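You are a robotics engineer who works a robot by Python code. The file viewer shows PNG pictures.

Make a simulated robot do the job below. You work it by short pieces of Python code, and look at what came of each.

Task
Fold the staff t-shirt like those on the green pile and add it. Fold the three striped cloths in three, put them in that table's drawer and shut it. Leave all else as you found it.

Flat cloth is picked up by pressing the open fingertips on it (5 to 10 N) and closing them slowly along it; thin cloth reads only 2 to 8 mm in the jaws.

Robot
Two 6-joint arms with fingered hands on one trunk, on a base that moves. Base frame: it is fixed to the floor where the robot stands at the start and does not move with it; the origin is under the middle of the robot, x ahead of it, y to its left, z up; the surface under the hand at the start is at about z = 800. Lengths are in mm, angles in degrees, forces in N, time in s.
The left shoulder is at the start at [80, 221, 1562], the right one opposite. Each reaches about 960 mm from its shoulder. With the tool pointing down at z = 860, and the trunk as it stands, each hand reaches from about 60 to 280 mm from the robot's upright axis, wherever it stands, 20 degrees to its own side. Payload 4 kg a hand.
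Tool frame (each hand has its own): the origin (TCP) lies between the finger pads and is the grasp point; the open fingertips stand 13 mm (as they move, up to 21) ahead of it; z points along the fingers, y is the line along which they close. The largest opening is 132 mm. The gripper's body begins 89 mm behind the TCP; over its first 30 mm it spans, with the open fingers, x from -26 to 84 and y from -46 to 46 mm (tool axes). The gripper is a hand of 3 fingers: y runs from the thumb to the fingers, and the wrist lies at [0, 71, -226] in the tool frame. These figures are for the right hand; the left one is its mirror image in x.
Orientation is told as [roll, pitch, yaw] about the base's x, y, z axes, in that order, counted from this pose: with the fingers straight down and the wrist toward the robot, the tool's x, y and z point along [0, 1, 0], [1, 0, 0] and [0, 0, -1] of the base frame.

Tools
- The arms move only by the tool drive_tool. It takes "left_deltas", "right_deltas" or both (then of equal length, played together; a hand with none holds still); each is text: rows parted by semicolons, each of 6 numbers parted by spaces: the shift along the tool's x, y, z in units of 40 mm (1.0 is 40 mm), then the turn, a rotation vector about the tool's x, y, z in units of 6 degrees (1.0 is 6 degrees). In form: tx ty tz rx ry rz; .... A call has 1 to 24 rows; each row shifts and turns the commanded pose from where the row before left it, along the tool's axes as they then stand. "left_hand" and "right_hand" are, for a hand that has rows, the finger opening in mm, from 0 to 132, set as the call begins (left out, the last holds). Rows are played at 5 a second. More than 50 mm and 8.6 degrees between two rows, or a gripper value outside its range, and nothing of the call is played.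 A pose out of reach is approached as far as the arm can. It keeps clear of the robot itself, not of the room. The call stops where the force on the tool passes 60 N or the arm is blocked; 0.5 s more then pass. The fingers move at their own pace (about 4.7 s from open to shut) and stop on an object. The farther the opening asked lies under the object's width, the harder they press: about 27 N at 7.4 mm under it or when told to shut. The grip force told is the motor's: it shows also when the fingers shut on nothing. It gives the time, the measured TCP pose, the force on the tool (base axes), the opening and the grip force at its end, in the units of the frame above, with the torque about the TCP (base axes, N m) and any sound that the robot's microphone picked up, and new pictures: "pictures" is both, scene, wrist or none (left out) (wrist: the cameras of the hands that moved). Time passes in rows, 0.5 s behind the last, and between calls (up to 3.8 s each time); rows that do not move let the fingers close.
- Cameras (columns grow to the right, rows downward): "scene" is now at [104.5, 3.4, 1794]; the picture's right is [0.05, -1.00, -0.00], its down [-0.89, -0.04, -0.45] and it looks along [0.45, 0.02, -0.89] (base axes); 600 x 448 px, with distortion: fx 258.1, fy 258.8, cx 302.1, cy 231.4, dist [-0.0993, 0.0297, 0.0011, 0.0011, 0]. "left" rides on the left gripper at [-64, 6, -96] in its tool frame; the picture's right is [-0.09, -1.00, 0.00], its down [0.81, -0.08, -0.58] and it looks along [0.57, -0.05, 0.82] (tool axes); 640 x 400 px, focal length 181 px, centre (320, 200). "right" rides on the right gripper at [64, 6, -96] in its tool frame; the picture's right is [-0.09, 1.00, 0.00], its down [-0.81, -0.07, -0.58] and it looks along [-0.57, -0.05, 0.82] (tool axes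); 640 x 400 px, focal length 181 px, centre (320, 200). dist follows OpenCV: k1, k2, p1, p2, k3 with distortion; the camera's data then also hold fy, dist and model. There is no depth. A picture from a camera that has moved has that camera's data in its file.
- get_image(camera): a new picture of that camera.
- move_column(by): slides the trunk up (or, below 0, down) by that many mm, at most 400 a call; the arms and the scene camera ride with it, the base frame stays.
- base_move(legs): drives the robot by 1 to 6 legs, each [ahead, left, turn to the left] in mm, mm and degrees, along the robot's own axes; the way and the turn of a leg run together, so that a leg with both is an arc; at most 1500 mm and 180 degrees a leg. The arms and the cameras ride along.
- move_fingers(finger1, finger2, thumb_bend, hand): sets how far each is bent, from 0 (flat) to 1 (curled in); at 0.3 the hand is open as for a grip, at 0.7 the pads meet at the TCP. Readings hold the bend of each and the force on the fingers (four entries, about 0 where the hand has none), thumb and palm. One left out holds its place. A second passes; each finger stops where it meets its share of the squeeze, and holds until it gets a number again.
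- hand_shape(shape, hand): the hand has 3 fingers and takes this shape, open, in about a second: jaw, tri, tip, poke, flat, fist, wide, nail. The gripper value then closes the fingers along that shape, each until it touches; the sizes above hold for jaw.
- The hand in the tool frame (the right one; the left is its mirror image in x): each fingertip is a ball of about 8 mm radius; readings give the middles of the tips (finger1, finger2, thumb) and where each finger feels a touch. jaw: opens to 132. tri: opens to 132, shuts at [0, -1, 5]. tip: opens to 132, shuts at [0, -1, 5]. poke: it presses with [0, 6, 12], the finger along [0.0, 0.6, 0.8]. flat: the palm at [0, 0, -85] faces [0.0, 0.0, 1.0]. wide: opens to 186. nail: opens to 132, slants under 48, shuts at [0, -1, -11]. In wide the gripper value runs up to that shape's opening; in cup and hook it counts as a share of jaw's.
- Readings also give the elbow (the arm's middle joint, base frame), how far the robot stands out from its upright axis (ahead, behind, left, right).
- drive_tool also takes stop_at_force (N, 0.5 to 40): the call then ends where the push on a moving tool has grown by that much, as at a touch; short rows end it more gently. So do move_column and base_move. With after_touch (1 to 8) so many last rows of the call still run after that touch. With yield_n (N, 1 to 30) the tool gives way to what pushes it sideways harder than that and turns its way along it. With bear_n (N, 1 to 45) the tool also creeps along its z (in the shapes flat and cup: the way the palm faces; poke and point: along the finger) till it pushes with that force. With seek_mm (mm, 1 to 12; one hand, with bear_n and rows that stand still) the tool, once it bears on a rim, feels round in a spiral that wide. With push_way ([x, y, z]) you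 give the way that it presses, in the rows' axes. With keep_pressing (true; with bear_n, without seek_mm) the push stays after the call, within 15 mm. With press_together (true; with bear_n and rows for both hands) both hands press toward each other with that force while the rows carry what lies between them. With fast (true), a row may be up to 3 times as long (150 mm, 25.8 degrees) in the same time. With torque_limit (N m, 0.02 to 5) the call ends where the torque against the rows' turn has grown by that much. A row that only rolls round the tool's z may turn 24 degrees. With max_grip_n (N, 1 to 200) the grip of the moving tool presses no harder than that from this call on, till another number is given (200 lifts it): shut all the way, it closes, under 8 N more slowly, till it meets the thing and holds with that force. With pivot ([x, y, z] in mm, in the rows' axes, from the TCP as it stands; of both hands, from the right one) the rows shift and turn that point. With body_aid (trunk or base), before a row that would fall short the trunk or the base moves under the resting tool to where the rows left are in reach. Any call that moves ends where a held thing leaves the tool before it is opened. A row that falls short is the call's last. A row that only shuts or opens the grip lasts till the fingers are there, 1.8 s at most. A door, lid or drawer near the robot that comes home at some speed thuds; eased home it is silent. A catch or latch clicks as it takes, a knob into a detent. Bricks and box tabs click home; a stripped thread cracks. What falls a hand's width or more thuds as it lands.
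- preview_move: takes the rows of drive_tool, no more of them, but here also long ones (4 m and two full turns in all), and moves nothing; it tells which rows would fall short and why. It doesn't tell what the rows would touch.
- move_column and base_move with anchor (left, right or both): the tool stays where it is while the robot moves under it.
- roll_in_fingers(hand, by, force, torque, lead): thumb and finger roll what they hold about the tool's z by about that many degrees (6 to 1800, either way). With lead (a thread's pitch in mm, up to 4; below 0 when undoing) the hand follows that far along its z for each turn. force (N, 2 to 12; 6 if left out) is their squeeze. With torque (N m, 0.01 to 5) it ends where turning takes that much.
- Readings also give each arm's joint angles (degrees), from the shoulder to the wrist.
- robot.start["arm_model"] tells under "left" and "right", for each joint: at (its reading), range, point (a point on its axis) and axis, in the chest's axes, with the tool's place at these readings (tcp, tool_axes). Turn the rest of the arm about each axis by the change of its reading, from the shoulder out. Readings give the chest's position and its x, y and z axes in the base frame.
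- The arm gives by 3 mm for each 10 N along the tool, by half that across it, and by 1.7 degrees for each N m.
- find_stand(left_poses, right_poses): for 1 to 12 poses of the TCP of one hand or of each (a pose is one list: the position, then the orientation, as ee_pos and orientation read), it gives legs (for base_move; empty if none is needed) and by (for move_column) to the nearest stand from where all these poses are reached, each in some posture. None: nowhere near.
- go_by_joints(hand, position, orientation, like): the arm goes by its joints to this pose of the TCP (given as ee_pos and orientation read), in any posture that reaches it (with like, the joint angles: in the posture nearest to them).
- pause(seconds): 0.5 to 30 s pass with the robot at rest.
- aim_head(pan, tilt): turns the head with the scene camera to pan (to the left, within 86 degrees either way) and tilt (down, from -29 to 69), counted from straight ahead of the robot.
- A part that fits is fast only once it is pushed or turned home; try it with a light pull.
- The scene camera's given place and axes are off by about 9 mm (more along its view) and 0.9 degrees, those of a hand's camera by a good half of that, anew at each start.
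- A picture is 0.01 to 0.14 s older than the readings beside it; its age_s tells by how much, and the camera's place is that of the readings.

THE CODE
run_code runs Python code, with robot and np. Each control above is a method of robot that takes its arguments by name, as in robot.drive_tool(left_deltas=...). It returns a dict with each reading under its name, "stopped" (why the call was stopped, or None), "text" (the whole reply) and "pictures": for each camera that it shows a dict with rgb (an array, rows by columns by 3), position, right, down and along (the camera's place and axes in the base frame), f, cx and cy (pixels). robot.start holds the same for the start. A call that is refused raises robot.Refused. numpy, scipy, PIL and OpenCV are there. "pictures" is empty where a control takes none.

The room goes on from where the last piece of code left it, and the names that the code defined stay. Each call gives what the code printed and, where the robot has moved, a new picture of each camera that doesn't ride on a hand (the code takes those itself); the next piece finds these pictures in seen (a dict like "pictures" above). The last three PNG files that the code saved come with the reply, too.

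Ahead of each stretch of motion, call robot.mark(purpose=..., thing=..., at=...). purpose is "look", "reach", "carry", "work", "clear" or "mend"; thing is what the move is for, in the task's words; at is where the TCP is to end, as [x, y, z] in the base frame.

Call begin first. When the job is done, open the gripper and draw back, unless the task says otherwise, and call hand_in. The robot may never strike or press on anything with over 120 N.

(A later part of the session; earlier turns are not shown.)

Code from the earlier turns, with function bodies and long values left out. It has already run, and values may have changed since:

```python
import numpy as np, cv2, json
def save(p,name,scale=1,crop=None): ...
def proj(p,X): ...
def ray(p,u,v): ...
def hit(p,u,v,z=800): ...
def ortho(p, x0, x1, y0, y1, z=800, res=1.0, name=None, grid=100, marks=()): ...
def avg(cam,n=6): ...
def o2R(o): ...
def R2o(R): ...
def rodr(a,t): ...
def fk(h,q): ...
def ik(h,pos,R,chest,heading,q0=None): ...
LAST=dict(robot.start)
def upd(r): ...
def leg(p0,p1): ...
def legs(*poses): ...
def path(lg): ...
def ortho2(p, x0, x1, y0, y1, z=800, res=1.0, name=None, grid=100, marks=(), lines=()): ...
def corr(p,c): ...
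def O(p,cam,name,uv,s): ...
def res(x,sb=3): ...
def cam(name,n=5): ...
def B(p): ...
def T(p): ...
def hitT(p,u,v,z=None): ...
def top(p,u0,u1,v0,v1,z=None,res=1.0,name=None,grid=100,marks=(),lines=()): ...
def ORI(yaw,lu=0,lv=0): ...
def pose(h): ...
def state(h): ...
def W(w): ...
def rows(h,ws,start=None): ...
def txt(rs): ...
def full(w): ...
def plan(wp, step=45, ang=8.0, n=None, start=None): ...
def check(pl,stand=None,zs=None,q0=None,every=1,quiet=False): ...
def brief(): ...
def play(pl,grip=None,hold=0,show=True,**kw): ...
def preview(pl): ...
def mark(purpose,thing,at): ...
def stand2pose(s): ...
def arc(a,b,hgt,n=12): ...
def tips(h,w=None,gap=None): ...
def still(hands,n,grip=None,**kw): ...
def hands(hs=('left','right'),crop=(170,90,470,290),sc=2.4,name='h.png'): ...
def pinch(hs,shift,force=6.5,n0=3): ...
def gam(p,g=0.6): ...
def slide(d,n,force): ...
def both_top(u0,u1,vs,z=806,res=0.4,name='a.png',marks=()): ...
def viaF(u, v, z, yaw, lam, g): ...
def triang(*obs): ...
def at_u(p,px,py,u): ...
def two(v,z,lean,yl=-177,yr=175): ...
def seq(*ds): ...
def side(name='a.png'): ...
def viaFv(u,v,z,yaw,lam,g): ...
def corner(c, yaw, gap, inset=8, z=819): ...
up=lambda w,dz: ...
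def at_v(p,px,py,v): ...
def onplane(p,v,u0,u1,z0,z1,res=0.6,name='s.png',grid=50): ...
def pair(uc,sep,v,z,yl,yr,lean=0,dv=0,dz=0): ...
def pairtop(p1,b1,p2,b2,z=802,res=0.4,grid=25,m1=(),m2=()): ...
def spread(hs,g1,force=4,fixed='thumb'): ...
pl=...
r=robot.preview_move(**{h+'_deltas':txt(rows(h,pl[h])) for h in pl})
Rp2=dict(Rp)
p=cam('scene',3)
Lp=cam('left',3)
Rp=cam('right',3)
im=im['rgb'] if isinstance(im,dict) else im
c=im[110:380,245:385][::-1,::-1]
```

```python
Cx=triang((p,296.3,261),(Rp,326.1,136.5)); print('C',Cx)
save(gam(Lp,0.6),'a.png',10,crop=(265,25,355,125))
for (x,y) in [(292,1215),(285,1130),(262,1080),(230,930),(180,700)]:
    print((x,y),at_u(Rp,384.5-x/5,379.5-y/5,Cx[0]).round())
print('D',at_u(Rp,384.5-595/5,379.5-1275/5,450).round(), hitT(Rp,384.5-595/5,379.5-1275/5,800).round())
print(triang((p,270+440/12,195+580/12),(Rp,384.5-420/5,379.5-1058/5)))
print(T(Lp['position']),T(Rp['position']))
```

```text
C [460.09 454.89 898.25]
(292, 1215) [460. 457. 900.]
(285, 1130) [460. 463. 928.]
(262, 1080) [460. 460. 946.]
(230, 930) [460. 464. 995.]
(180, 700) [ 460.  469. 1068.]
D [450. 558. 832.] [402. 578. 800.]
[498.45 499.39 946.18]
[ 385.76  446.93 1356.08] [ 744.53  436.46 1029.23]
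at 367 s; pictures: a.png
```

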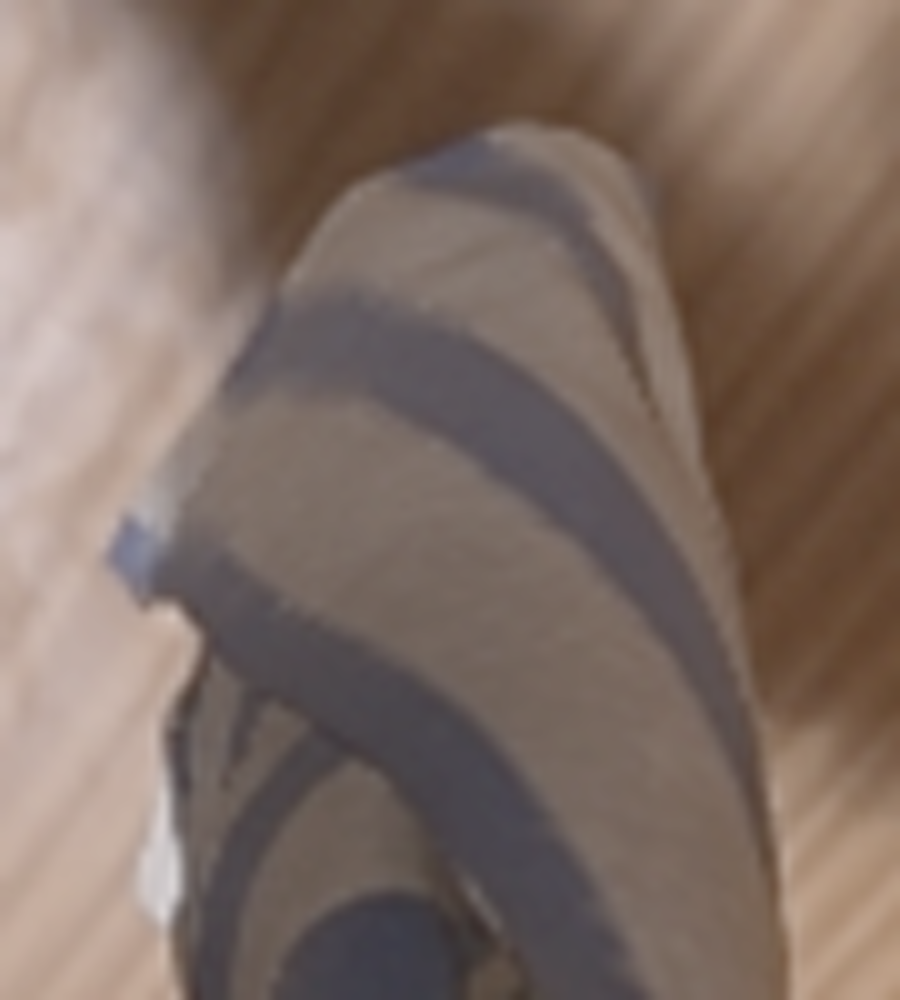

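```python
for yaw,lu,lv in [(160,70,0),(155,70,0),(165,65,0),(160,70,6)]:
    print(yaw,lu,lv); check({'right':[[439,457,920,yaw,lu,lv]]}); print(tips('right',[439,457,920,yaw,lu,lv],44).round())
pl=plan({'right':[[570,456,950,161,62,0],[495,456,922,158,69,0],[439,457,920,158,69,0]]},step=26)
check(pl); preview(pl)
```

```text
160 70 0
r [439 457 920 160  70   0] [  -7.   10.    0.   71.   58.  -42. -160.] e0 elbow [ 682.   62. 1114.]
right worst 0.0 maxdq 31 elbow zmin 1114
[[435. 425. 917.]
 [427. 433. 939.]
 [439. 486. 909.]]
155 70 0
r [439 457 920 155  70   0] [  -7.   10.    0.   71.   53.  -43. -152.] e0 elbow [ 682.   63. 1114.]
right worst 0.0 maxdq 29 elbow zmin 1114
[[434. 425. 920.]
 [427. 435. 941.]
 [440. 485. 907.]]
165 65 0
r [439 457 920 165  65   0] [  -8.    9.    0.   74.   54.  -41. -162.] e0 elbow [ 681.   57. 1112.]
right worst 0.0 maxdq 32 elbow zmin 1112
[[436. 425. 915.]
 [427. 431. 936.]
 [439. 486. 911.]]
160 70 6
r [439 457 920 160  70   6] [  -6.   13.    0.   67.   57.  -47. -158.] e0 elbow [ 682.   82. 1120.]
right worst 0.0 maxdq 29 elbow zmin 1120
[[437. 424. 920.]
 [429. 434. 941.]
 [437. 485. 907.]]
r [622. 458. 991. 164.  54.  -0.] [  13.    9.    0.   92.   43.  -69. -162.] e0 elbow [ 716.   55. 1112.]
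r [604. 457. 974. 163.  57.  -0.] [  12.    8.    0.   88.   46.  -65. -162.] e0 elbow [ 713.   52. 1111.]
r [584. 456. 958. 162.  60.  -0.] [  10.    8.    0.   85.   49.  -62. -162.] e0 elbow [ 710.   50. 1111.]
r [562. 456. 946. 161.  63.   0.] [   8.    8.    0.   81.   51.  -58. -162.] e0 elbow [ 707.   51. 1111.]
r [539. 456. 934. 159.  66.   0.] [   5.    8.    0.   78.   54.  -55. -162.] e0 elbow [ 703.   53. 1111.]
r [515. 456. 926. 158.  68.   0.] [   3.    9.    0.   74.   56.  -51. -162.] e0 elbow [ 699.   56. 1112.]
r [490. 456. 922. 158.  69.   0.] [  -0.    9.    0.   73.   57.  -48. -160.] e0 elbow [ 694.   57. 1112.]
r [464. 456. 920. 158.  69.   0.] [  -4.    9.    0.   73.   56.  -45. -158.] e0 elbow [ 688.   58. 1113.]
r [439. 457. 920. 158.  69.   0.] [  -7.   10.    0.   72.   54.  -43. -155.] e0 elbow [ 682.   61. 1113.]
right worst 0.0 maxdq 5 elbow zmin 1111
every row is in reach
right fingertips at the last pose, as now bent (base frame): [[582.0, 46.0, 918.0], [574.0, 55.0, 938.0], [592.0, 106.0, 908.0]]
at 367 s; pictures: scene
```

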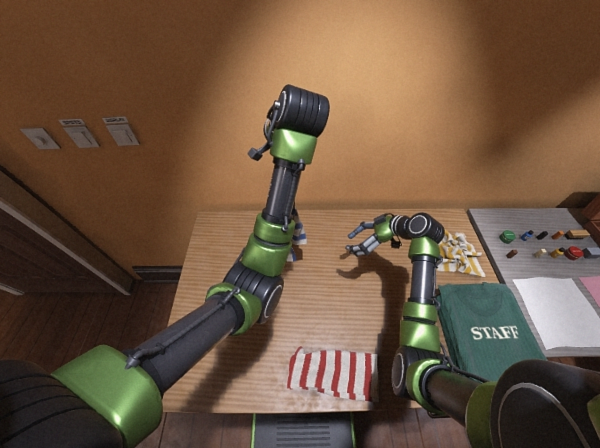

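```python
pl=plan({'right':[[570,456,950,163,61,0],[495,456,922,163,68,0],[440,457,920,163,68,0]]},step=26)
check(pl,quiet=True)
mark('mend','blue striped cloth',pl['right'][-1])
play(pl)
Rp=cam('right',2); p=cam('scene',2); Lp=cam('left',2)
im=gam(Rp,0.6); im=im['rgb'] if isinstance(im,dict) else im
save(np.ascontiguousarray(im[::-1,::-1]),'b.png',2)
save(gam(Lp,0.7),'a.png',6,crop=(220,20,370,170))
```

```text
right worst 0.0 maxdq 4 elbow zmin 1110
stopped: None ["right joints allow a turn about the tool's z of: [140.0, 0.0]"]
l [ 437.7  508.1 1262.6 -145.8   -0.1   -9.2] F [-0.4, 1.2, -0.2] gap 0.0 grip 27.1 q [ -26.   41.    0.  104.  -40. -108. -143.]
r [439.7 456.8 919.6 163.3  67.9   0.1] F [1.7, -2.2, -0.2] gap 43.2 grip 0.1 q [  -7.    9.    0.   73.   58.  -41. -163.]
base [ 473. -119.] 0.1 chest z 1476.2 t 369.4
at 369 s; pictures: scene, b.png, a.png
```

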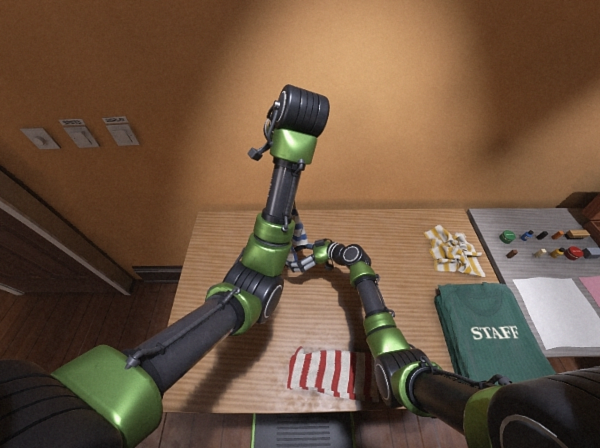

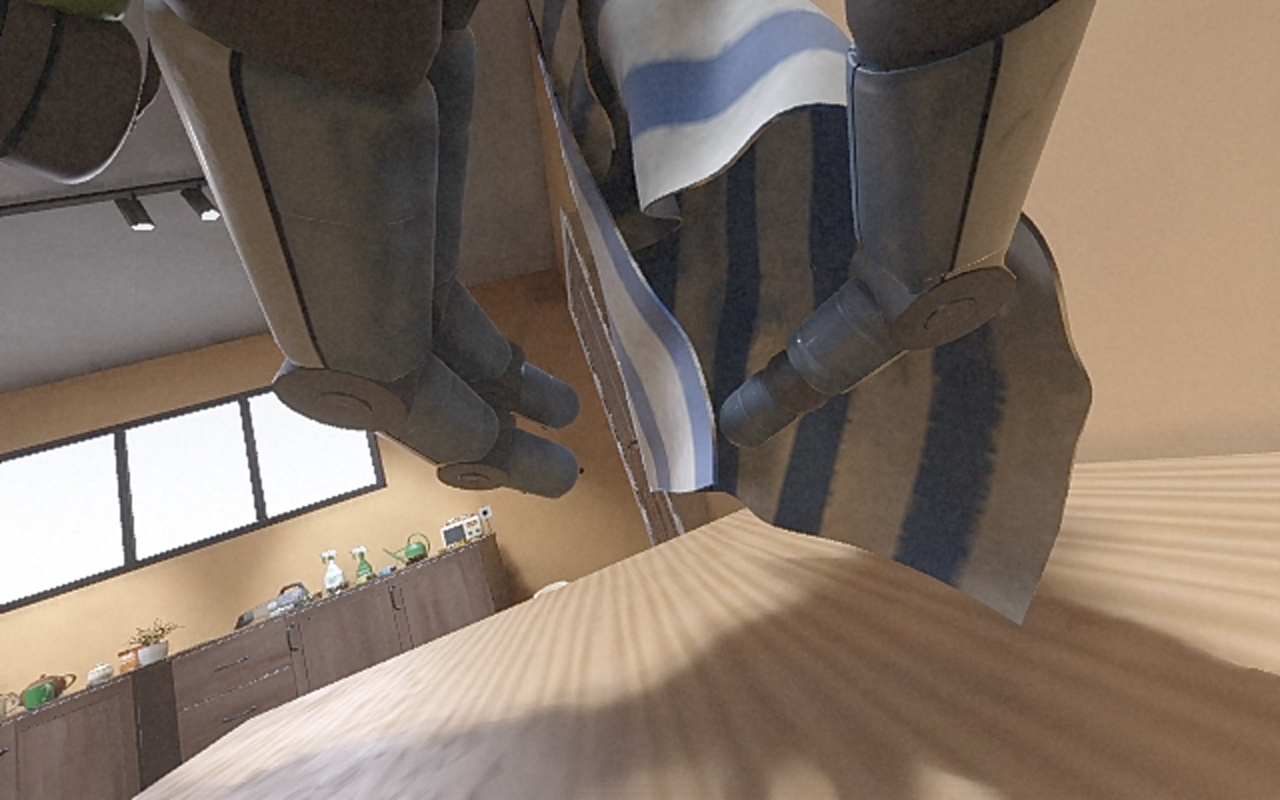

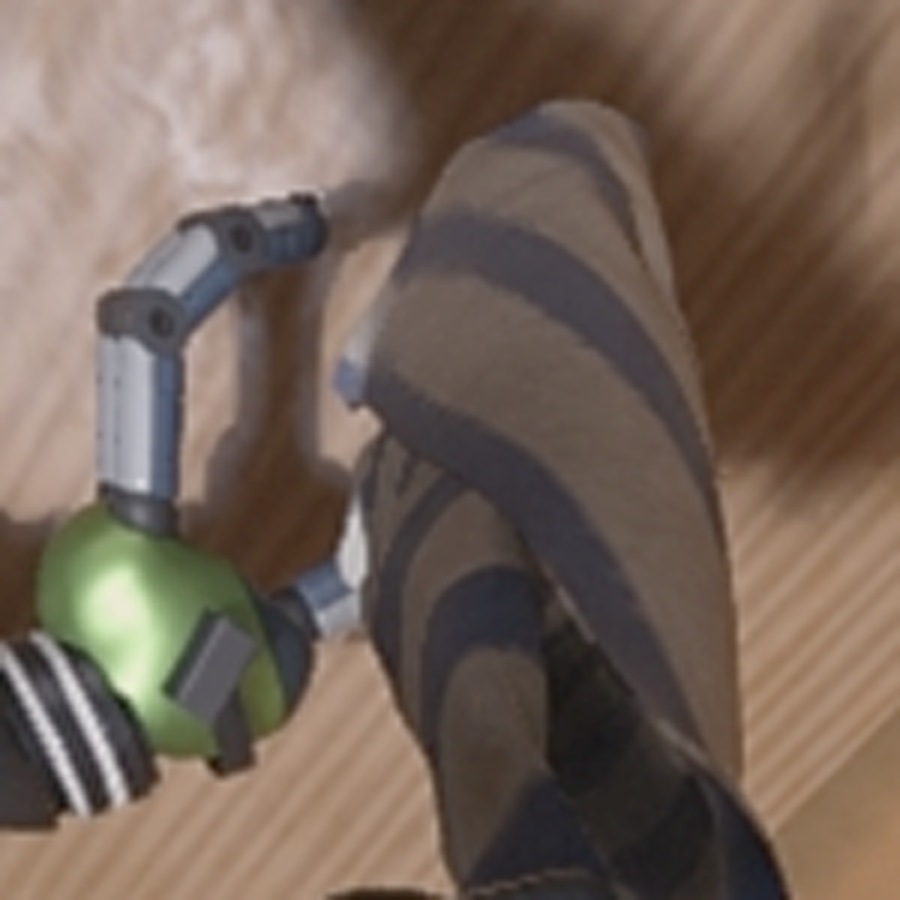

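```python
still(['right'],4,grip=0); brief(); print(LAST['right_fingertips'])
Rp=cam('right',2)
im=gam(Rp,0.6); im=im['rgb'] if isinstance(im,dict) else im
save(np.ascontiguousarray(im[::-1,::-1]),'b.png',2)
```

```text
stopped: None ['left_mean force: [-0.45, 1.19, -0.26]', 'right_mean force: [1.49, -2.14, -0.05]']
l [ 437.5  508.2 1262.4 -145.8   -0.1   -9.2] F [-0.5, 1.2, -0.6] gap 0.0 grip 27.4 q [ -26.   41.    0.  104.  -40. -108. -143.]
r [439.6 456.8 919.7 163.3  67.9   0.1] F [1.4, -2.2, 0.3] gap 0.0 grip 27.0 q [  -7.    9.    0.   73.   58.  -41. -163.]
base [ 473. -119.] 0.1 chest z 1476.2 t 372.3
[[12.4, 3.9, 4.9], [-11.9, 2.1, 5.8], [-0.1, -6.7, 4.7]]
at 373 s; pictures: scene, b.png
```

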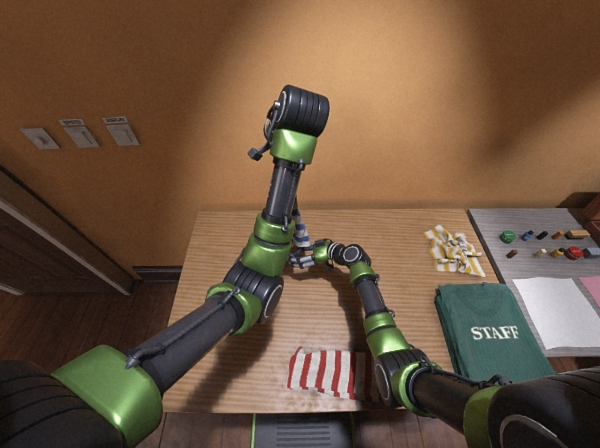

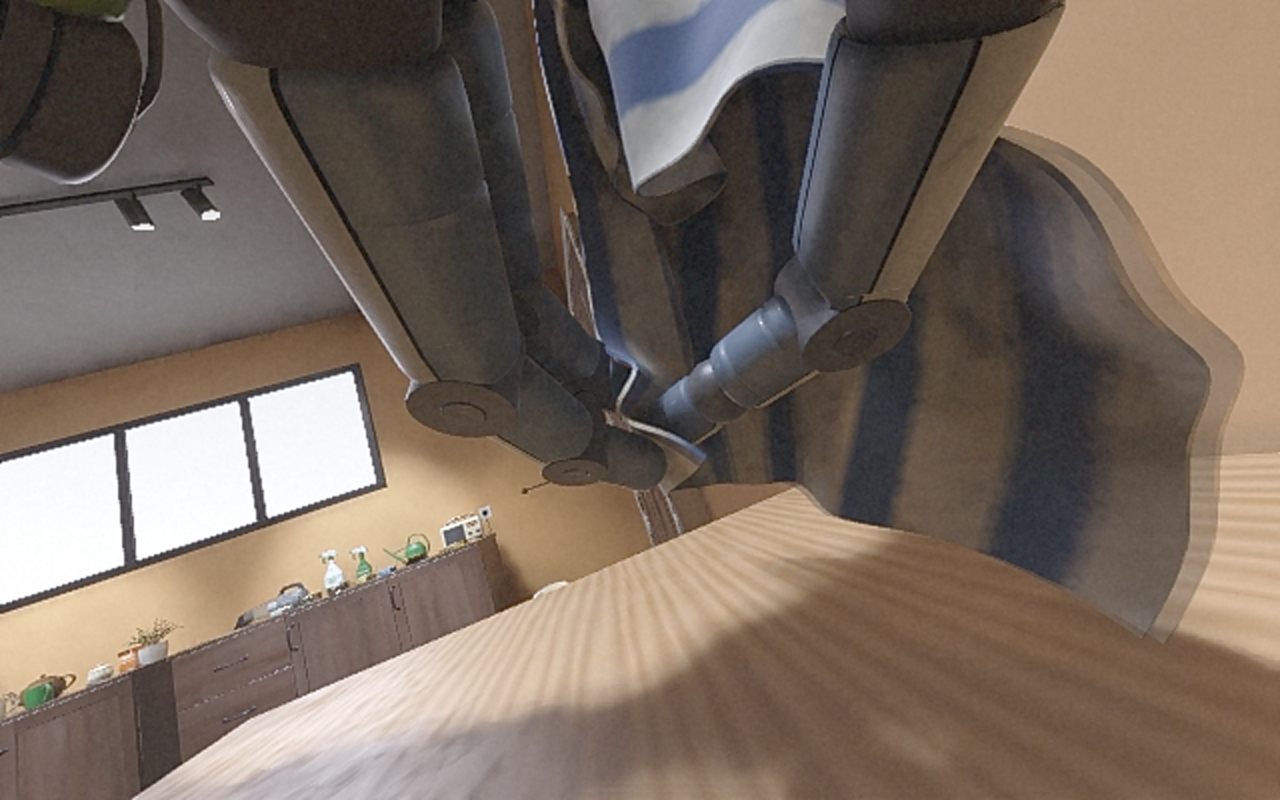

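```python
Lw=[];Rw=[]
for th,uA,vA,zA,yl,ll,vR,yr,lu,lv in [(22,434,512,1258,-125,-9,465,164,52,0),(45,424,520,1245,-100,-9,485,166,33,-3),(68,412,526,1195,-76,-9,510,168,16,-6),(90,402,530,1125,-52,-9,530,170,2,-8)]:
    s=np.sqrt(340**2-(vA-vR)**2)
    Lw.append([uA,vA,zA,yl,0,ll]); Rw.append([uA+s*np.sin(np.radians(th)),vR,zA-s*np.cos(np.radians(th)),yr,lu,lv])
pl=plan({'left':Lw,'right':Rw},step=26,ang=7)
check(pl,every=3); preview(pl)
print(np.linalg.norm(pl['left'][:,:3]-pl['right'][:,:3],axis=1).round())
st0={h:pl[h][-1] for h in pl}
pl2=plan({'left':[[402,500,1050,-50,0,-8],[402,400,942,-48,0,-4],[402,285,824,-45,0,0]],'right':[[742,500,1050,170,0,-12],[742,400,944,170,0,-18],[742,285,832,170,0,-22]]},step=28,start=st0)
q=check(pl,quiet=True); check(pl2,every=3,q0=q)
```

```text
l [ 437.  509. 1262. -142.   -0.   -9.] [ -27.   42.    0.  102.  -42. -109. -140.] e0 elbow [ 376.  210. 1223.]
l [ 435.  511. 1259. -129.   -0.   -9.] [ -27.   43.    0.   98.  -48. -113. -131.] e0 elbow [ 381.  215. 1231.]
l [ 430.  515. 1254. -115.    0.   -9.] [ -27.   44.    0.   95.  -53. -115. -120.] e16 elbow [ 381.  216. 1232.]
l [ 423.  521. 1243.  -98.    0.   -9.] [ -26.   42.    0.   93.  -56. -115. -108.] e44 elbow [ 376.  212. 1225.]
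l [ 414.  525. 1203.  -79.    0.   -9.] [ -24.   38.    0.   90.  -53. -115.  -90.] e73 elbow [ 360.  200. 1207.]
l [ 405.  529. 1147.  -59.    0.   -9.] [ -21.   34.    0.   86.  -41. -115.  -65.] e95 elbow [ 338.  187. 1188.]
l [ 402.  530. 1125.  -52.    0.   -9.] [ -20.   33.    0.   83.  -36. -115.  -55.] e99 elbow [ 332.  186. 1185.]
left worst 98.6 maxdq 10 elbow zmin 1185
r [465. 458. 922. 163.  65.   0.] [  -4.    9.    0.   75.   54.  -45. -162.] e0 elbow [ 687.   55. 1112.]
r [539. 463. 939. 164.  55.   0.] [   3.    8.    0.   84.   43.  -55. -160.] e0 elbow [ 698.   52. 1111.]
r [608. 472. 968. 165.  44.  -1.] [   7.   10.    0.   91.   33.  -64. -161.] e0 elbow [ 707.   61. 1113.]
r [ 669.  487. 1011.  166.   32.   -3.] [  10.   12.    0.   99.   23.  -72. -164.] e0 elbow [ 715.   78. 1119.]
r [ 722.  507. 1059.  168.   18.   -6.] [  10.   17.    0.  103.   13.  -77. -169.] e0 elbow [ 721.  107. 1130.]
r [ 740.  525. 1109.  169.    6.   -8.] [   7.   22.    0.  106.    2.  -81. -172.] e3 elbow [ 714.  135. 1143.]
r [ 742.  530. 1125.  170.    2.   -8.] [   5.   23.    0.  107.   -3.  -82. -172.] e8 elbow [ 710.  144. 1148.]
right worst 8.0 maxdq 4 elbow zmin 1111
left hand would fall short: row 6, 7, 8, 9, 10, 11, 12, 13, 14, 15, 16, 17 (row 6: joint 5 at its end (1 is at the shoulder); short by 1.0 mm and 4.0 degrees; no clear posture reaches the last pose from here; it does with the base 0.0 mm ahead and -450.0 to the left; with body_aid the robot looks for a place from which the rows are in reach)
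right hand would fall short: row 17 (row 17: joint 6 at its end (1 is at the shoulder); short by 9.0 mm and 2.0 degrees; no clear posture reaches the last pose from here; it does with the base -71.0 mm ahead and -71.0 to the left; it does with the tool turned by [15.0, -4.0, -1.0] degrees about the base axes; with body_aid the robot looks for a place from which the rows are in reach)
left fingertips at the last pose, as now bent (base frame): [[571.0, 147.0, 1119.0], [554.0, 164.0, 1124.0], [558.0, 153.0, 1122.0]]
right fingertips at the last pose, as now bent (base frame): [[908.0, 121.0, 1119.0], [885.0, 129.0, 1119.0], [899.0, 134.0, 1122.0]]
[345. 343. 341. 340. 340. 340. 339. 339. 339. 340. 341. 341. 341. 339. 337. 338. 340.]
left worst 98.6 maxdq 10 elbow zmin 1185
right worst 8.0 maxdq 4 elbow zmin 1111
l [ 402.  522. 1100.  -51.    0.   -9.] [ -19.   32.    0.   82.  -34. -115.  -52.] e93 elbow [ 329.  178. 1179.]
l [ 402.  487. 1030.  -50.    0.   -8.] [ -20.   25.    0.   82.  -28. -115.  -44.] e79 elbow [ 318.  145. 1155.]
l [402. 432. 973. -49.   0.  -5.] [ -21.   16.    0.   86.  -24. -115.  -39.] e73 elbow [ 304.   94. 1128.]
l [402. 377. 918. -47.   0.  -3.] [ -23.   10.    0.   87.  -20. -115.  -33.] e63 elbow [ 291.   54. 1114.]
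l [402. 322. 861. -46.   0.  -1.] [ -25.    5.    0.   85.  -16. -115.  -26.] e47 elbow [ 283.   26. 1107.]
l [402. 285. 824. -45.   0.   0.] [ -27.    3.    0.   81.  -13. -115.  -21.] e35 elbow [ 280.   14. 1105.]
left worst 92.7 maxdq 3 elbow zmin 1105
r [ 742.  522. 1100.  170.    1.   -9.] [   5.   19.    0.  107.   -4.  -78. -172.] e8 elbow [ 706.  122. 1136.]
r [ 742.  487. 1030.  170.    0.  -13.] [   4.    7.    0.  110.   -5.  -65. -172.] e6 elbow [ 701.   48. 1110.]
r [742. 432. 975. 170.   0. -16.] [   5.   -5.    0.  113.   -4.  -52. -172.] e5 elbow [ 694.  -34. 1100.]
r [742. 377. 921. 170.   0. -19.] [   6.  -16.    0.  113.   -4.  -38. -172.] e5 elbow [ 687. -104. 1105.]
r [742. 322. 867. 170.   0. -21.] [   7.  -25.    0.  109.   -4.  -24. -172.] e6 elbow [ 679. -158. 1119.]
r [742. 285. 832. 170.   0. -22.] [   8.  -29.    0.  106.   -5.  -15. -172.] e7 elbow [ 673. -184. 1129.]
right worst 7.8 maxdq 5 elbow zmin 1100
at 377 s; pictures: scene
```

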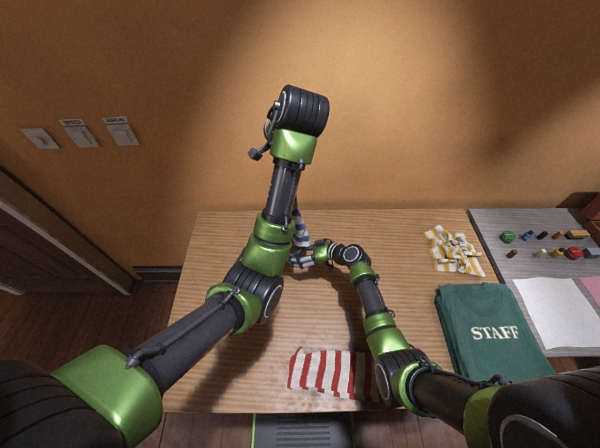

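```python
Lw=[];Rw=[]
for th,uA,vA,zA,yl,ll,vR,yr,lu,lv in [(22,434,512,1258,-130,-15,465,163,52,0),(45,424,520,1245,-112,-22,485,162,33,-2),(68,412,526,1195,-96,-26,510,160,16,-3),(90,402,530,1125,-80,-26,530,158,2,-4)]:
    s=np.sqrt(340**2-(vA-vR)**2)
    Lw.append([uA,vA,zA,yl,0,ll]); Rw.append([uA+s*np.sin(np.radians(th)),vR,zA-s*np.cos(np.radians(th)),yr,lu,lv])
pl=plan({'left':Lw,'right':Rw},step=26,ang=7)
check(pl,every=3); preview(pl)
st0={h:pl[h][-1] for h in pl}
pl2=plan({'left':[[402,500,1050,-74,0,-22],[402,400,942,-66,0,-14],[402,285,824,-60,0,-6]],'right':[[742,500,1050,158,0,-6],[742,400,944,158,0,-8],[742,285,832,158,0,-10]]},step=28,start=st0)
q=check(pl,quiet=True); check(pl2,every=3,q0=q)
```

```text
l [ 437.  509. 1262. -143.   -0.  -10.] [ -27.   41.    0.  103.  -42. -108. -140.] e0 elbow [ 376.  207. 1219.]
l [ 435.  511. 1259. -133.   -0.  -14.] [ -28.   40.    0.  103.  -47. -109. -132.] e0 elbow [ 378.  202. 1216.]
l [ 430.  515. 1254. -122.    0.  -18.] [ -28.   39.    0.  103.  -52. -110. -122.] e0 elbow [ 377.  196. 1211.]
l [ 423.  521. 1242. -110.    0.  -23.] [ -28.   38.    0.  102.  -56. -112. -110.] e0 elbow [ 373.  191. 1204.]
l [ 413.  526. 1199.  -97.    0.  -26.] [ -27.   34.    0.  100.  -55. -114.  -94.] e0 elbow [ 361.  176. 1187.]
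l [ 402.  530. 1125.  -80.    0.  -26.] [ -25.   30.    0.   94.  -49. -115.  -72.] e7 elbow [ 343.  160. 1170.]
left worst 6.9 maxdq 7 elbow zmin 1170
r [465. 458. 922. 163.  65.   0.] [  -4.    9.    0.   75.   54.  -45. -162.] e0 elbow [ 687.   55. 1112.]
r [540. 463. 939. 163.  55.   0.] [   3.    8.    0.   84.   42.  -55. -159.] e0 elbow [ 698.   52. 1111.]
r [610. 473. 969. 163.  44.  -1.] [   7.   10.    0.   92.   31.  -65. -158.] e0 elbow [ 707.   62. 1114.]
r [ 672.  487. 1012.  162.   31.   -2.] [  10.   14.    0.   98.   19.  -74. -159.] e0 elbow [ 714.   85. 1121.]
r [ 725.  508. 1063.  160.   17.   -3.] [   9.   20.    0.  101.    6.  -82. -161.] e0 elbow [ 719.  122. 1137.]
r [ 742.  530. 1125.  158.    2.   -4.] [   4.   26.    0.  103.  -10.  -87. -164.] e0 elbow [ 706.  161. 1158.]
right worst 0.0 maxdq 6 elbow zmin 1111
left hand would fall short: row 15 (row 15: joint 5 at its end (1 is at the shoulder); short by 16.0 mm and 4.0 degrees; the last pose is in reach with the trunk moved by 50.0 mm; with body_aid the robot looks for a place from which the rows are in reach)
left fingertips at the last pose, as now bent (base frame): [[567.0, 145.0, 1116.0], [559.0, 166.0, 1128.0], [557.0, 155.0, 1122.0]]
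right fingertips at the last pose, as now bent (base frame): [[906.0, 119.0, 1119.0], [886.0, 131.0, 1119.0], [900.0, 134.0, 1121.0]]
left worst 6.9 maxdq 7 elbow zmin 1170
right worst 0.0 maxdq 6 elbow zmin 1111
l [ 402.  522. 1100.  -78.    0.  -25.] [ -25.   28.    0.   93.  -47. -115.  -69.] e8 elbow [ 339.  152. 1164.]
l [ 402.  487. 1030.  -72.    0.  -21.] [ -25.   22.    0.   91.  -42. -115.  -60.] e12 elbow [ 326.  121. 1144.]
l [402. 432. 973. -68.   0. -16.] [ -26.   14.    0.   93.  -37. -115.  -52.] e20 elbow [ 309.   78. 1123.]
l [402. 377. 918. -65.   0. -12.] [ -28.    8.    0.   92.  -32. -115.  -45.] e22 elbow [ 294.   41. 1111.]
l [402. 322. 861. -62.   0.  -8.] [ -30.    4.    0.   89.  -26. -115.  -37.] e16 elbow [ 283.   14. 1105.]
l [402. 285. 824. -60.   0.  -6.] [ -32.    2.    0.   86.  -23. -115.  -32.] e10 elbow [ 278.    2. 1103.]
left worst 22.0 maxdq 3 elbow zmin 1103
r [ 742.  522. 1100.  158.    1.   -5.] [   3.   23.    0.  104.  -11.  -84. -163.] e0 elbow [ 704.  142. 1146.]
r [ 742.  487. 1030.  158.    0.   -6.] [   3.   12.    0.  106.  -12.  -74. -161.] e0 elbow [ 700.   78. 1118.]
r [742. 432. 975. 158.   0.  -7.] [   3.    1.    0.  110.  -13.  -66. -160.] e0 elbow [ 697.    6. 1102.]
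r [742. 377. 921. 158.   0.  -8.] [   4.  -10.    0.  111.  -13.  -56. -158.] e0 elbow [ 692.  -63. 1100.]
r [742. 322. 867. 158.   0.  -9.] [   5.  -19.    0.  110.  -15.  -44. -155.] e0 elbow [ 687. -121. 1109.]
r [742. 285. 832. 158.   0. -10.] [   6.  -24.    0.  107.  -17.  -36. -153.] e0 elbow [ 683. -153. 1118.]
right worst 0.0 maxdq 4 elbow zmin 1100
at 377 s; pictures: scene
```

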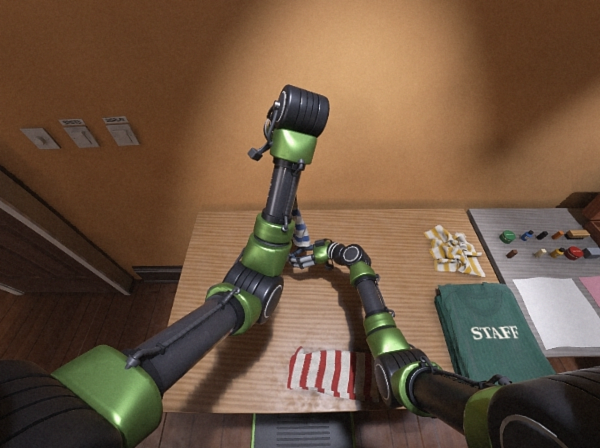

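```python
Lw=[];Rw=[]
for th,uA,vA,zA,yl,ll,vR,yr,lu,lv in [(22,434,512,1258,-130,-15,465,163,52,0),(45,424,520,1245,-113,-23,485,162,33,-2),(68,412,526,1195,-99,-28,510,160,16,-3),(90,402,530,1125,-86,-29,530,158,2,-4)]:
    s=np.sqrt(338**2-(vA-vR)**2)
    Lw.append([uA,vA,zA,yl,0,ll]); Rw.append([uA+s*np.sin(np.radians(th)),vR,zA-s*np.cos(np.radians(th)),yr,lu,lv])
pl=plan({'left':Lw,'right':Rw},step=24,ang=7)
def ok(pl):
    r=robot.preview_move(**{h+'_deltas':txt(rows(h,pl[h])[:24]) for h in pl}); good='every row is in reach' in r['text']
    if not good: print(r['text'][:900])
    return good
if ok(pl):
    mark('mend','blue striped cloth',pl['right'][-1])
    play(pl)
    Lp,Rp=hands(crop=(0,0,640,400),sc=1.2)
    p=cam('scene',2); save(gam(p,0.8),'s.png',4,crop=(200,100,450,330))
```

```text
stopped: None ["left joints allow a turn about the tool's z of: [100.0, 0.0]", "right joints allow a turn about the tool's z of: [70.0, -10.0]"]
l [ 402.1  530.1 1125.2  -86.1   -0.   -28.8] F [0.5, 1.1, 0.4] gap 0.0 grip 26.7 q [ -26.   28.    0.   97.  -51. -112.  -76.]
r [ 739.8  530.5 1124.4  158.     2.5   -3.8] F [-0.2, 0.1, -0.1] gap 0.0 grip 27.5 q [   3.   26.    0.  104.  -10.  -88. -164.]
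base [ 473. -119.] 0.1 chest z 1476.2 t 380.7
at 382 s; pictures: scene, h.png, s.png
```

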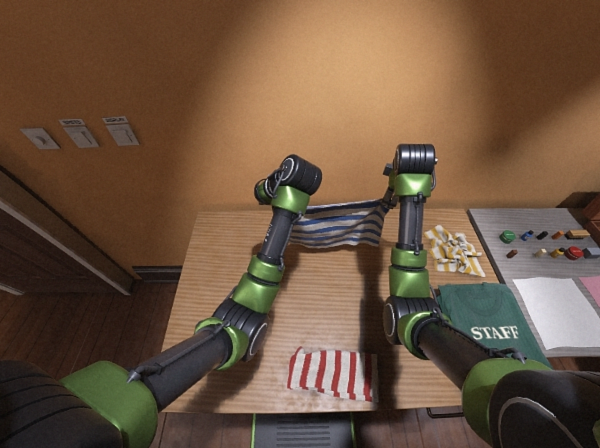

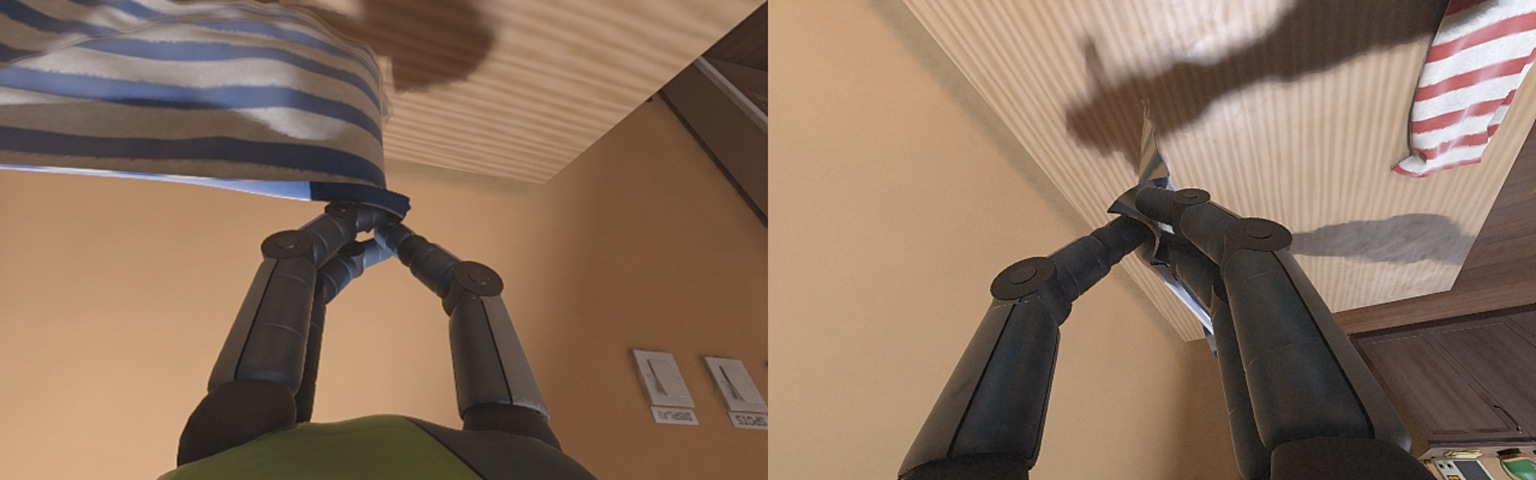

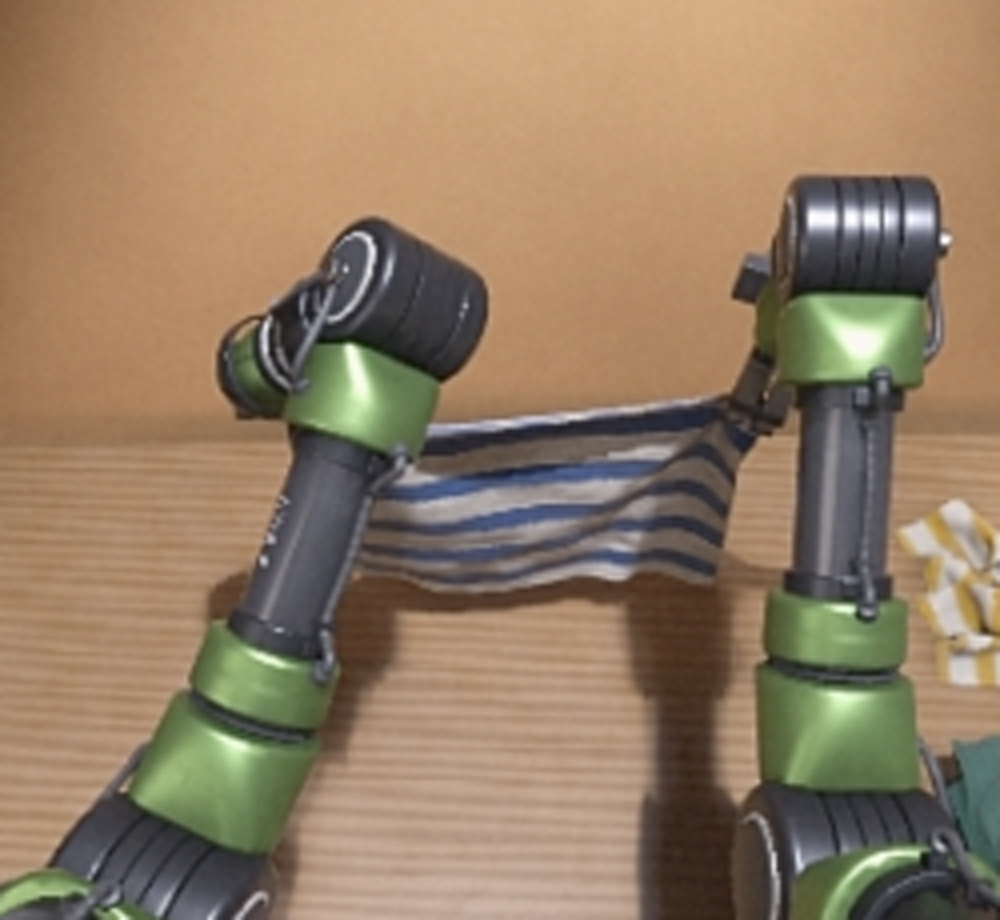

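```python
pl=plan({'left':[[402,512,1055,-82,0,-26],[402,405,944,-76,0,-20],[402,280,826,-70,0,-10]],'right':[[740,512,1055,158,0,-6],[740,405,946,158,0,-8],[740,280,836,158,0,-10]]},step=26)
check(pl,every=4)
if ok(pl):
    mark('mend','blue striped cloth',pl['right'][-1])
    play(pl)
    Lp,Rp=hands(crop=(0,0,640,400),sc=1.2)
    p=cam('scene',4); top(p,250,900,150,650,res=0.6,name='a.png',grid=50)
```

```text
l [ 402.  526. 1101.  -85.   -0.  -28.] [ -25.   27.    0.   94.  -49. -111.  -72.] e0 elbow [ 339.  144. 1159.]
l [ 402.  482. 1013.  -80.    0.  -24.] [ -27.   19.    0.   92.  -45. -111.  -62.] e0 elbow [ 323.  104. 1135.]
l [402. 407. 946. -76.   0. -20.] [ -30.   10.    0.   95.  -41. -113.  -53.] e0 elbow [ 302.   50. 1114.]
l [402. 335. 877. -73.   0. -15.] [ -33.    3.    0.   93.  -35. -114.  -44.] e0 elbow [ 283.    9. 1104.]
l [402. 280. 826. -70.   0. -10.] [ -36.   -1.    0.   89.  -29. -113.  -37.] e0 elbow [ 271.  -13. 1101.]
left worst 0.0 maxdq 4 elbow zmin 1101
r [ 740.  526. 1100.  158.    1.   -5.] [   3.   23.    0.  103.  -11.  -84. -163.] e0 elbow [ 703.  145. 1148.]
r [ 740.  482. 1013.  158.    0.   -7.] [   3.   10.    0.  106.  -13.  -71. -160.] e0 elbow [ 699.   66. 1114.]
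r [740. 407. 948. 158.   0.  -8.] [   3.   -4.    0.  111.  -13.  -61. -159.] e0 elbow [ 695.  -27. 1100.]
r [740. 335. 883. 158.   0.  -9.] [   4.  -17.    0.  111.  -15.  -48. -156.] e0 elbow [ 689. -108. 1106.]
r [740. 280. 836. 158.   0. -10.] [   5.  -25.    0.  109.  -17.  -37. -153.] e0 elbow [ 683. -159. 1120.]
right worst 0.0 maxdq 4 elbow zmin 1100
stopped: None ["left joints allow a turn about the tool's z of: [130.0, 0.0]", "right joints allow a turn about the tool's z of: [130.0, 0.0]"]
l [401.7 280.9 824.7 -70.2  -0.  -10. ] F [0.6, 1.0, 0.1] gap 0.0 grip 27.1 q [ -35.   -1.    0.   89.  -29. -113.  -37.]
r [741.6 280.9 835.4 158.2  -0.1 -10. ] F [0.7, 0.2, 0.8] gap 0.0 grip 26.7 q [   6.  -24.    0.  109.  -17.  -37. -153.]
base [ 473. -119.] 0.1 chest z 1476.2 t 387.0
at 387 s; pictures: scene, h.png, a.png
```

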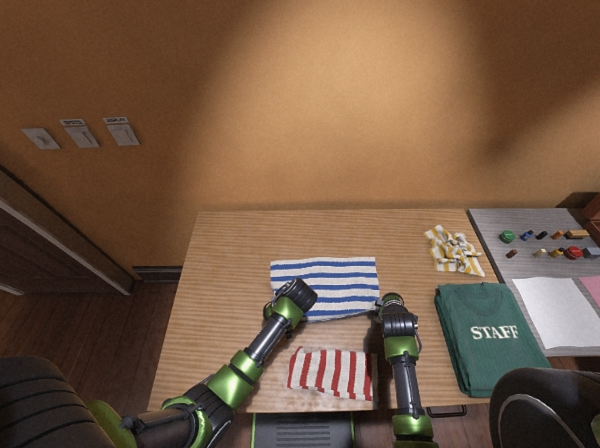

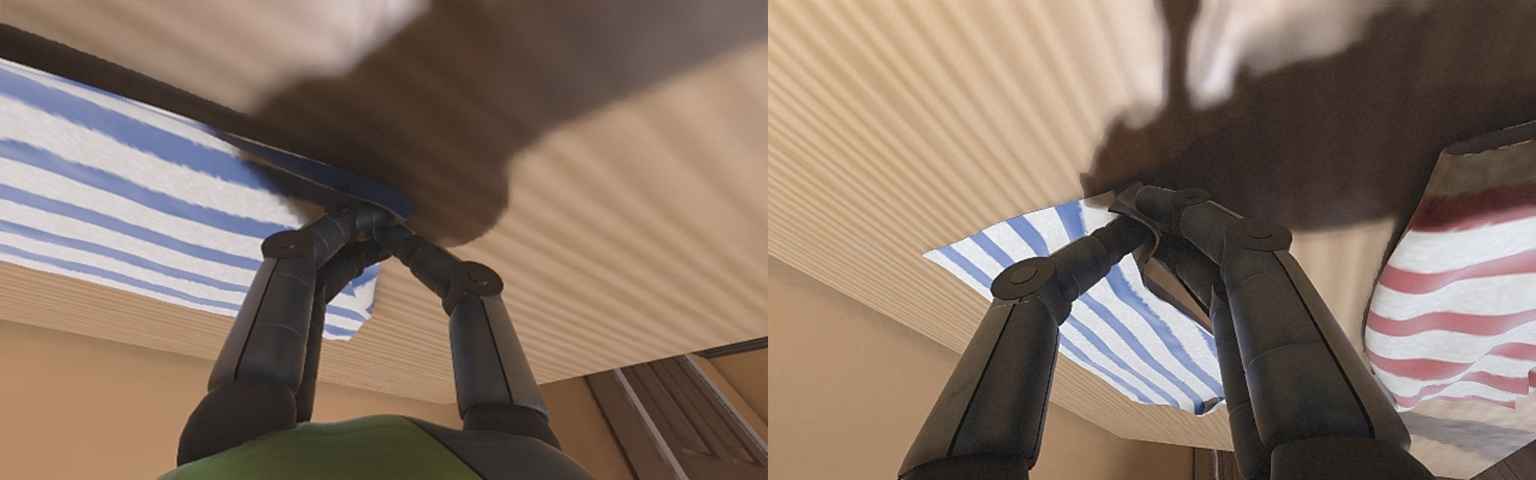

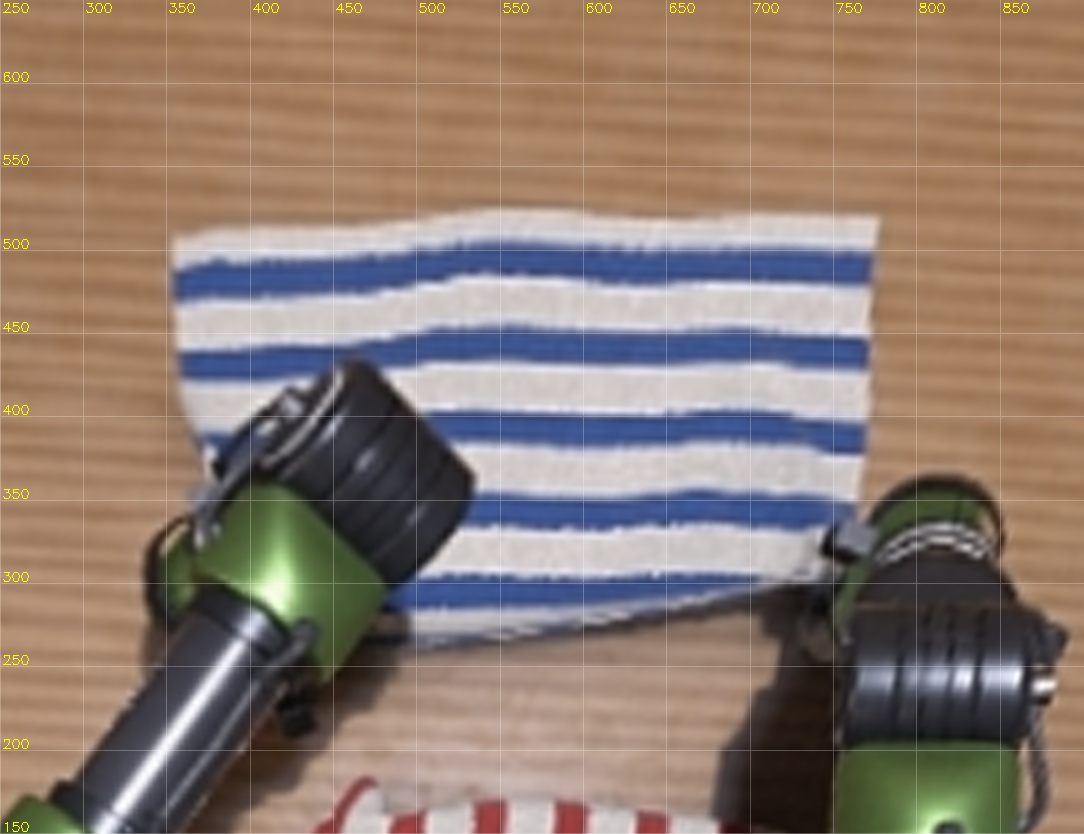

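```python
gr=corner((354,507),196,26,inset=13); gr=list(gr)+[0,0]; print(gr, tips('right',gr,26).round())
pl=plan({'left':[[402,281,825,-76,-6,-10],[402,281,825,-90,-20,-8],[402,281,825,-100,-30,-6],[402,281,825,-100,-30,-6]],
         'right':[[750,278,890,160,0,-8],[560,410,900,178,0,-2],[gr[0]+8,gr[1]-3,862,195,0,0],up(gr,22)]},step=36)
check(pl,every=2); print(ok(pl))
```

```text
[np.float64(363.50948877568646), np.float64(473.836471490128), 819, 196, 0, 0] [[381. 457. 814.]
 [358. 450. 814.]
 [358. 495. 815.]]
l [402. 281. 825. -73.  -3. -10.] [ -34.   -2.    0.   90.  -28. -110.  -41.] e0 elbow [ 266.  -21. 1101.]
l [402. 281. 825. -81. -11. -10.] [ -31.   -6.    0.   95.  -26. -101.  -50.] e0 elbow [ 252.  -41. 1100.]
l [402. 281. 825. -85. -15.  -9.] [-29.  -7.   0.  96. -24. -98. -55.] e0 elbow [ 248.  -49. 1100.]
l [402. 281. 825. -88. -18.  -8.] [-27.  -8.   0.  97. -23. -95. -59.] e0 elbow [ 246.  -54. 1100.]
l [402. 281. 825. -91. -21.  -8.] [-25.  -9.   0.  98. -20. -91. -63.] e0 elbow [ 243.  -61. 1100.]
l [402. 281. 825. -95. -25.  -7.] [-23. -10.   0.  99. -18. -86. -69.] e0 elbow [ 241.  -69. 1101.]
l [402. 281. 825. -99. -29.  -6.] [-20. -11.   0. 100. -14. -82. -74.] e0 elbow [ 240.  -76. 1101.]
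l [ 402.  281.  825. -100.  -30.   -6.] [-19. -12.   0. 100. -13. -80. -76.] e0 elbow [ 240.  -78. 1102.]
left worst 0.0 maxdq 5 elbow zmin 1100
r [748. 278. 870. 159.  -0.  -9.] [   8.  -25.    0.  115.  -12.  -43. -160.] e0 elbow [ 678. -161. 1120.]
r [719. 303. 896. 164.   0.  -6.] [   1.  -20.    0.  116.  -11.  -52. -162.] e0 elbow [ 692. -131. 1111.]
r [663. 345. 899. 169.   0.  -4.] [  -8.  -12.    0.  111.  -15.  -57. -157.] e0 elbow [ 700.  -80. 1102.]
r [606. 385. 900. 174.   0.  -3.] [ -15.   -4.    0.  104.  -16.  -60. -155.] e0 elbow [ 690.  -28. 1100.]
r [544. 417. 900. 179.   0.  -2.] [ -22.    4.    0.   95.  -17.  -61. -155.] e0 elbow [ 670.   20. 1105.]
r [478. 439. 894. 185.   0.  -1.] [ -27.   12.    0.   85.  -17.  -59. -154.] e0 elbow [ 642.   59. 1117.]
r [412. 458. 881. 191.   0.  -0.] [ -32.   20.    0.   71.  -17.  -54. -154.] e0 elbow [ 608.   97. 1137.]
r [364. 474. 841. 196.   0.   0.] [ -35.   29.    0.   50.  -18.  -42. -152.] e0 elbow [ 571.  136. 1168.]
right worst 0.0 maxdq 12 elbow zmin 1100
True
at 387 s; pictures: scene
```

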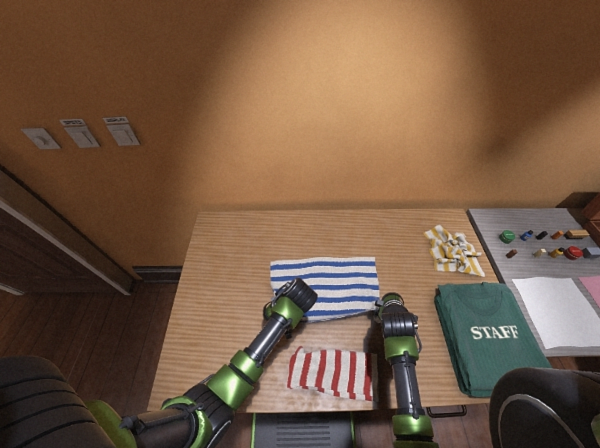

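```python
gr=[375,475,819,198,0,0]
mark('mend','blue striped cloth',gr)
still(['right'],5,grip=32)
pl=plan({'left':[[402,281,825,-76,-6,-10],[402,281,825,-90,-20,-8],[402,281,825,-98,-28,-6],[402,281,825,-98,-28,-6]],
         'right':[[750,276,890,160,0,-8],[560,410,900,178,0,-2],[gr[0]+10,gr[1]-3,858,197,0,0],up(gr,12)]},step=36)
if ok(pl):
    play(pl,grip={'right':28})
    Lp,Rp=hands()
    tp=tips('right'); print(tp)
    top(Rp,300,500,400,560,z=801,res=0.25,name='a.png',grid=20,marks=[tuple(t[:2]) for t in tp])
```

```text
stopped: None ['left_mean force: [0.36, 0.84, 0.02]', 'right_mean force: [0.85, 0.22, 0.66]']
stopped: None ["left joints allow a turn about the tool's z of: [80.0, -80.0]", "right joints allow a turn about the tool's z of: [60.0, -10.0]"]
l [401.7 281.3 824.8 -97.8 -28.1  -6.3] F [0.1, 0.3, -0.3] gap 0.0 grip 27.5 q [-21. -12.   0. 100. -15. -83. -72.]
r [375.1 476.1 830.9 197.6  -0.4  -0.2] F [1.2, 0.3, 0.4] gap 26.9 grip 0.1 q [ -34.   28.    0.   51.  -16.  -41. -155.]
base [ 473. -119.] 0.1 chest z 1476.2 t 393.1
[[392.79 458.42 825.24]
 [370.22 451.15 826.58]
 [368.44 497.79 826.14]]
at 393 s; pictures: scene, h.png, a.png
```

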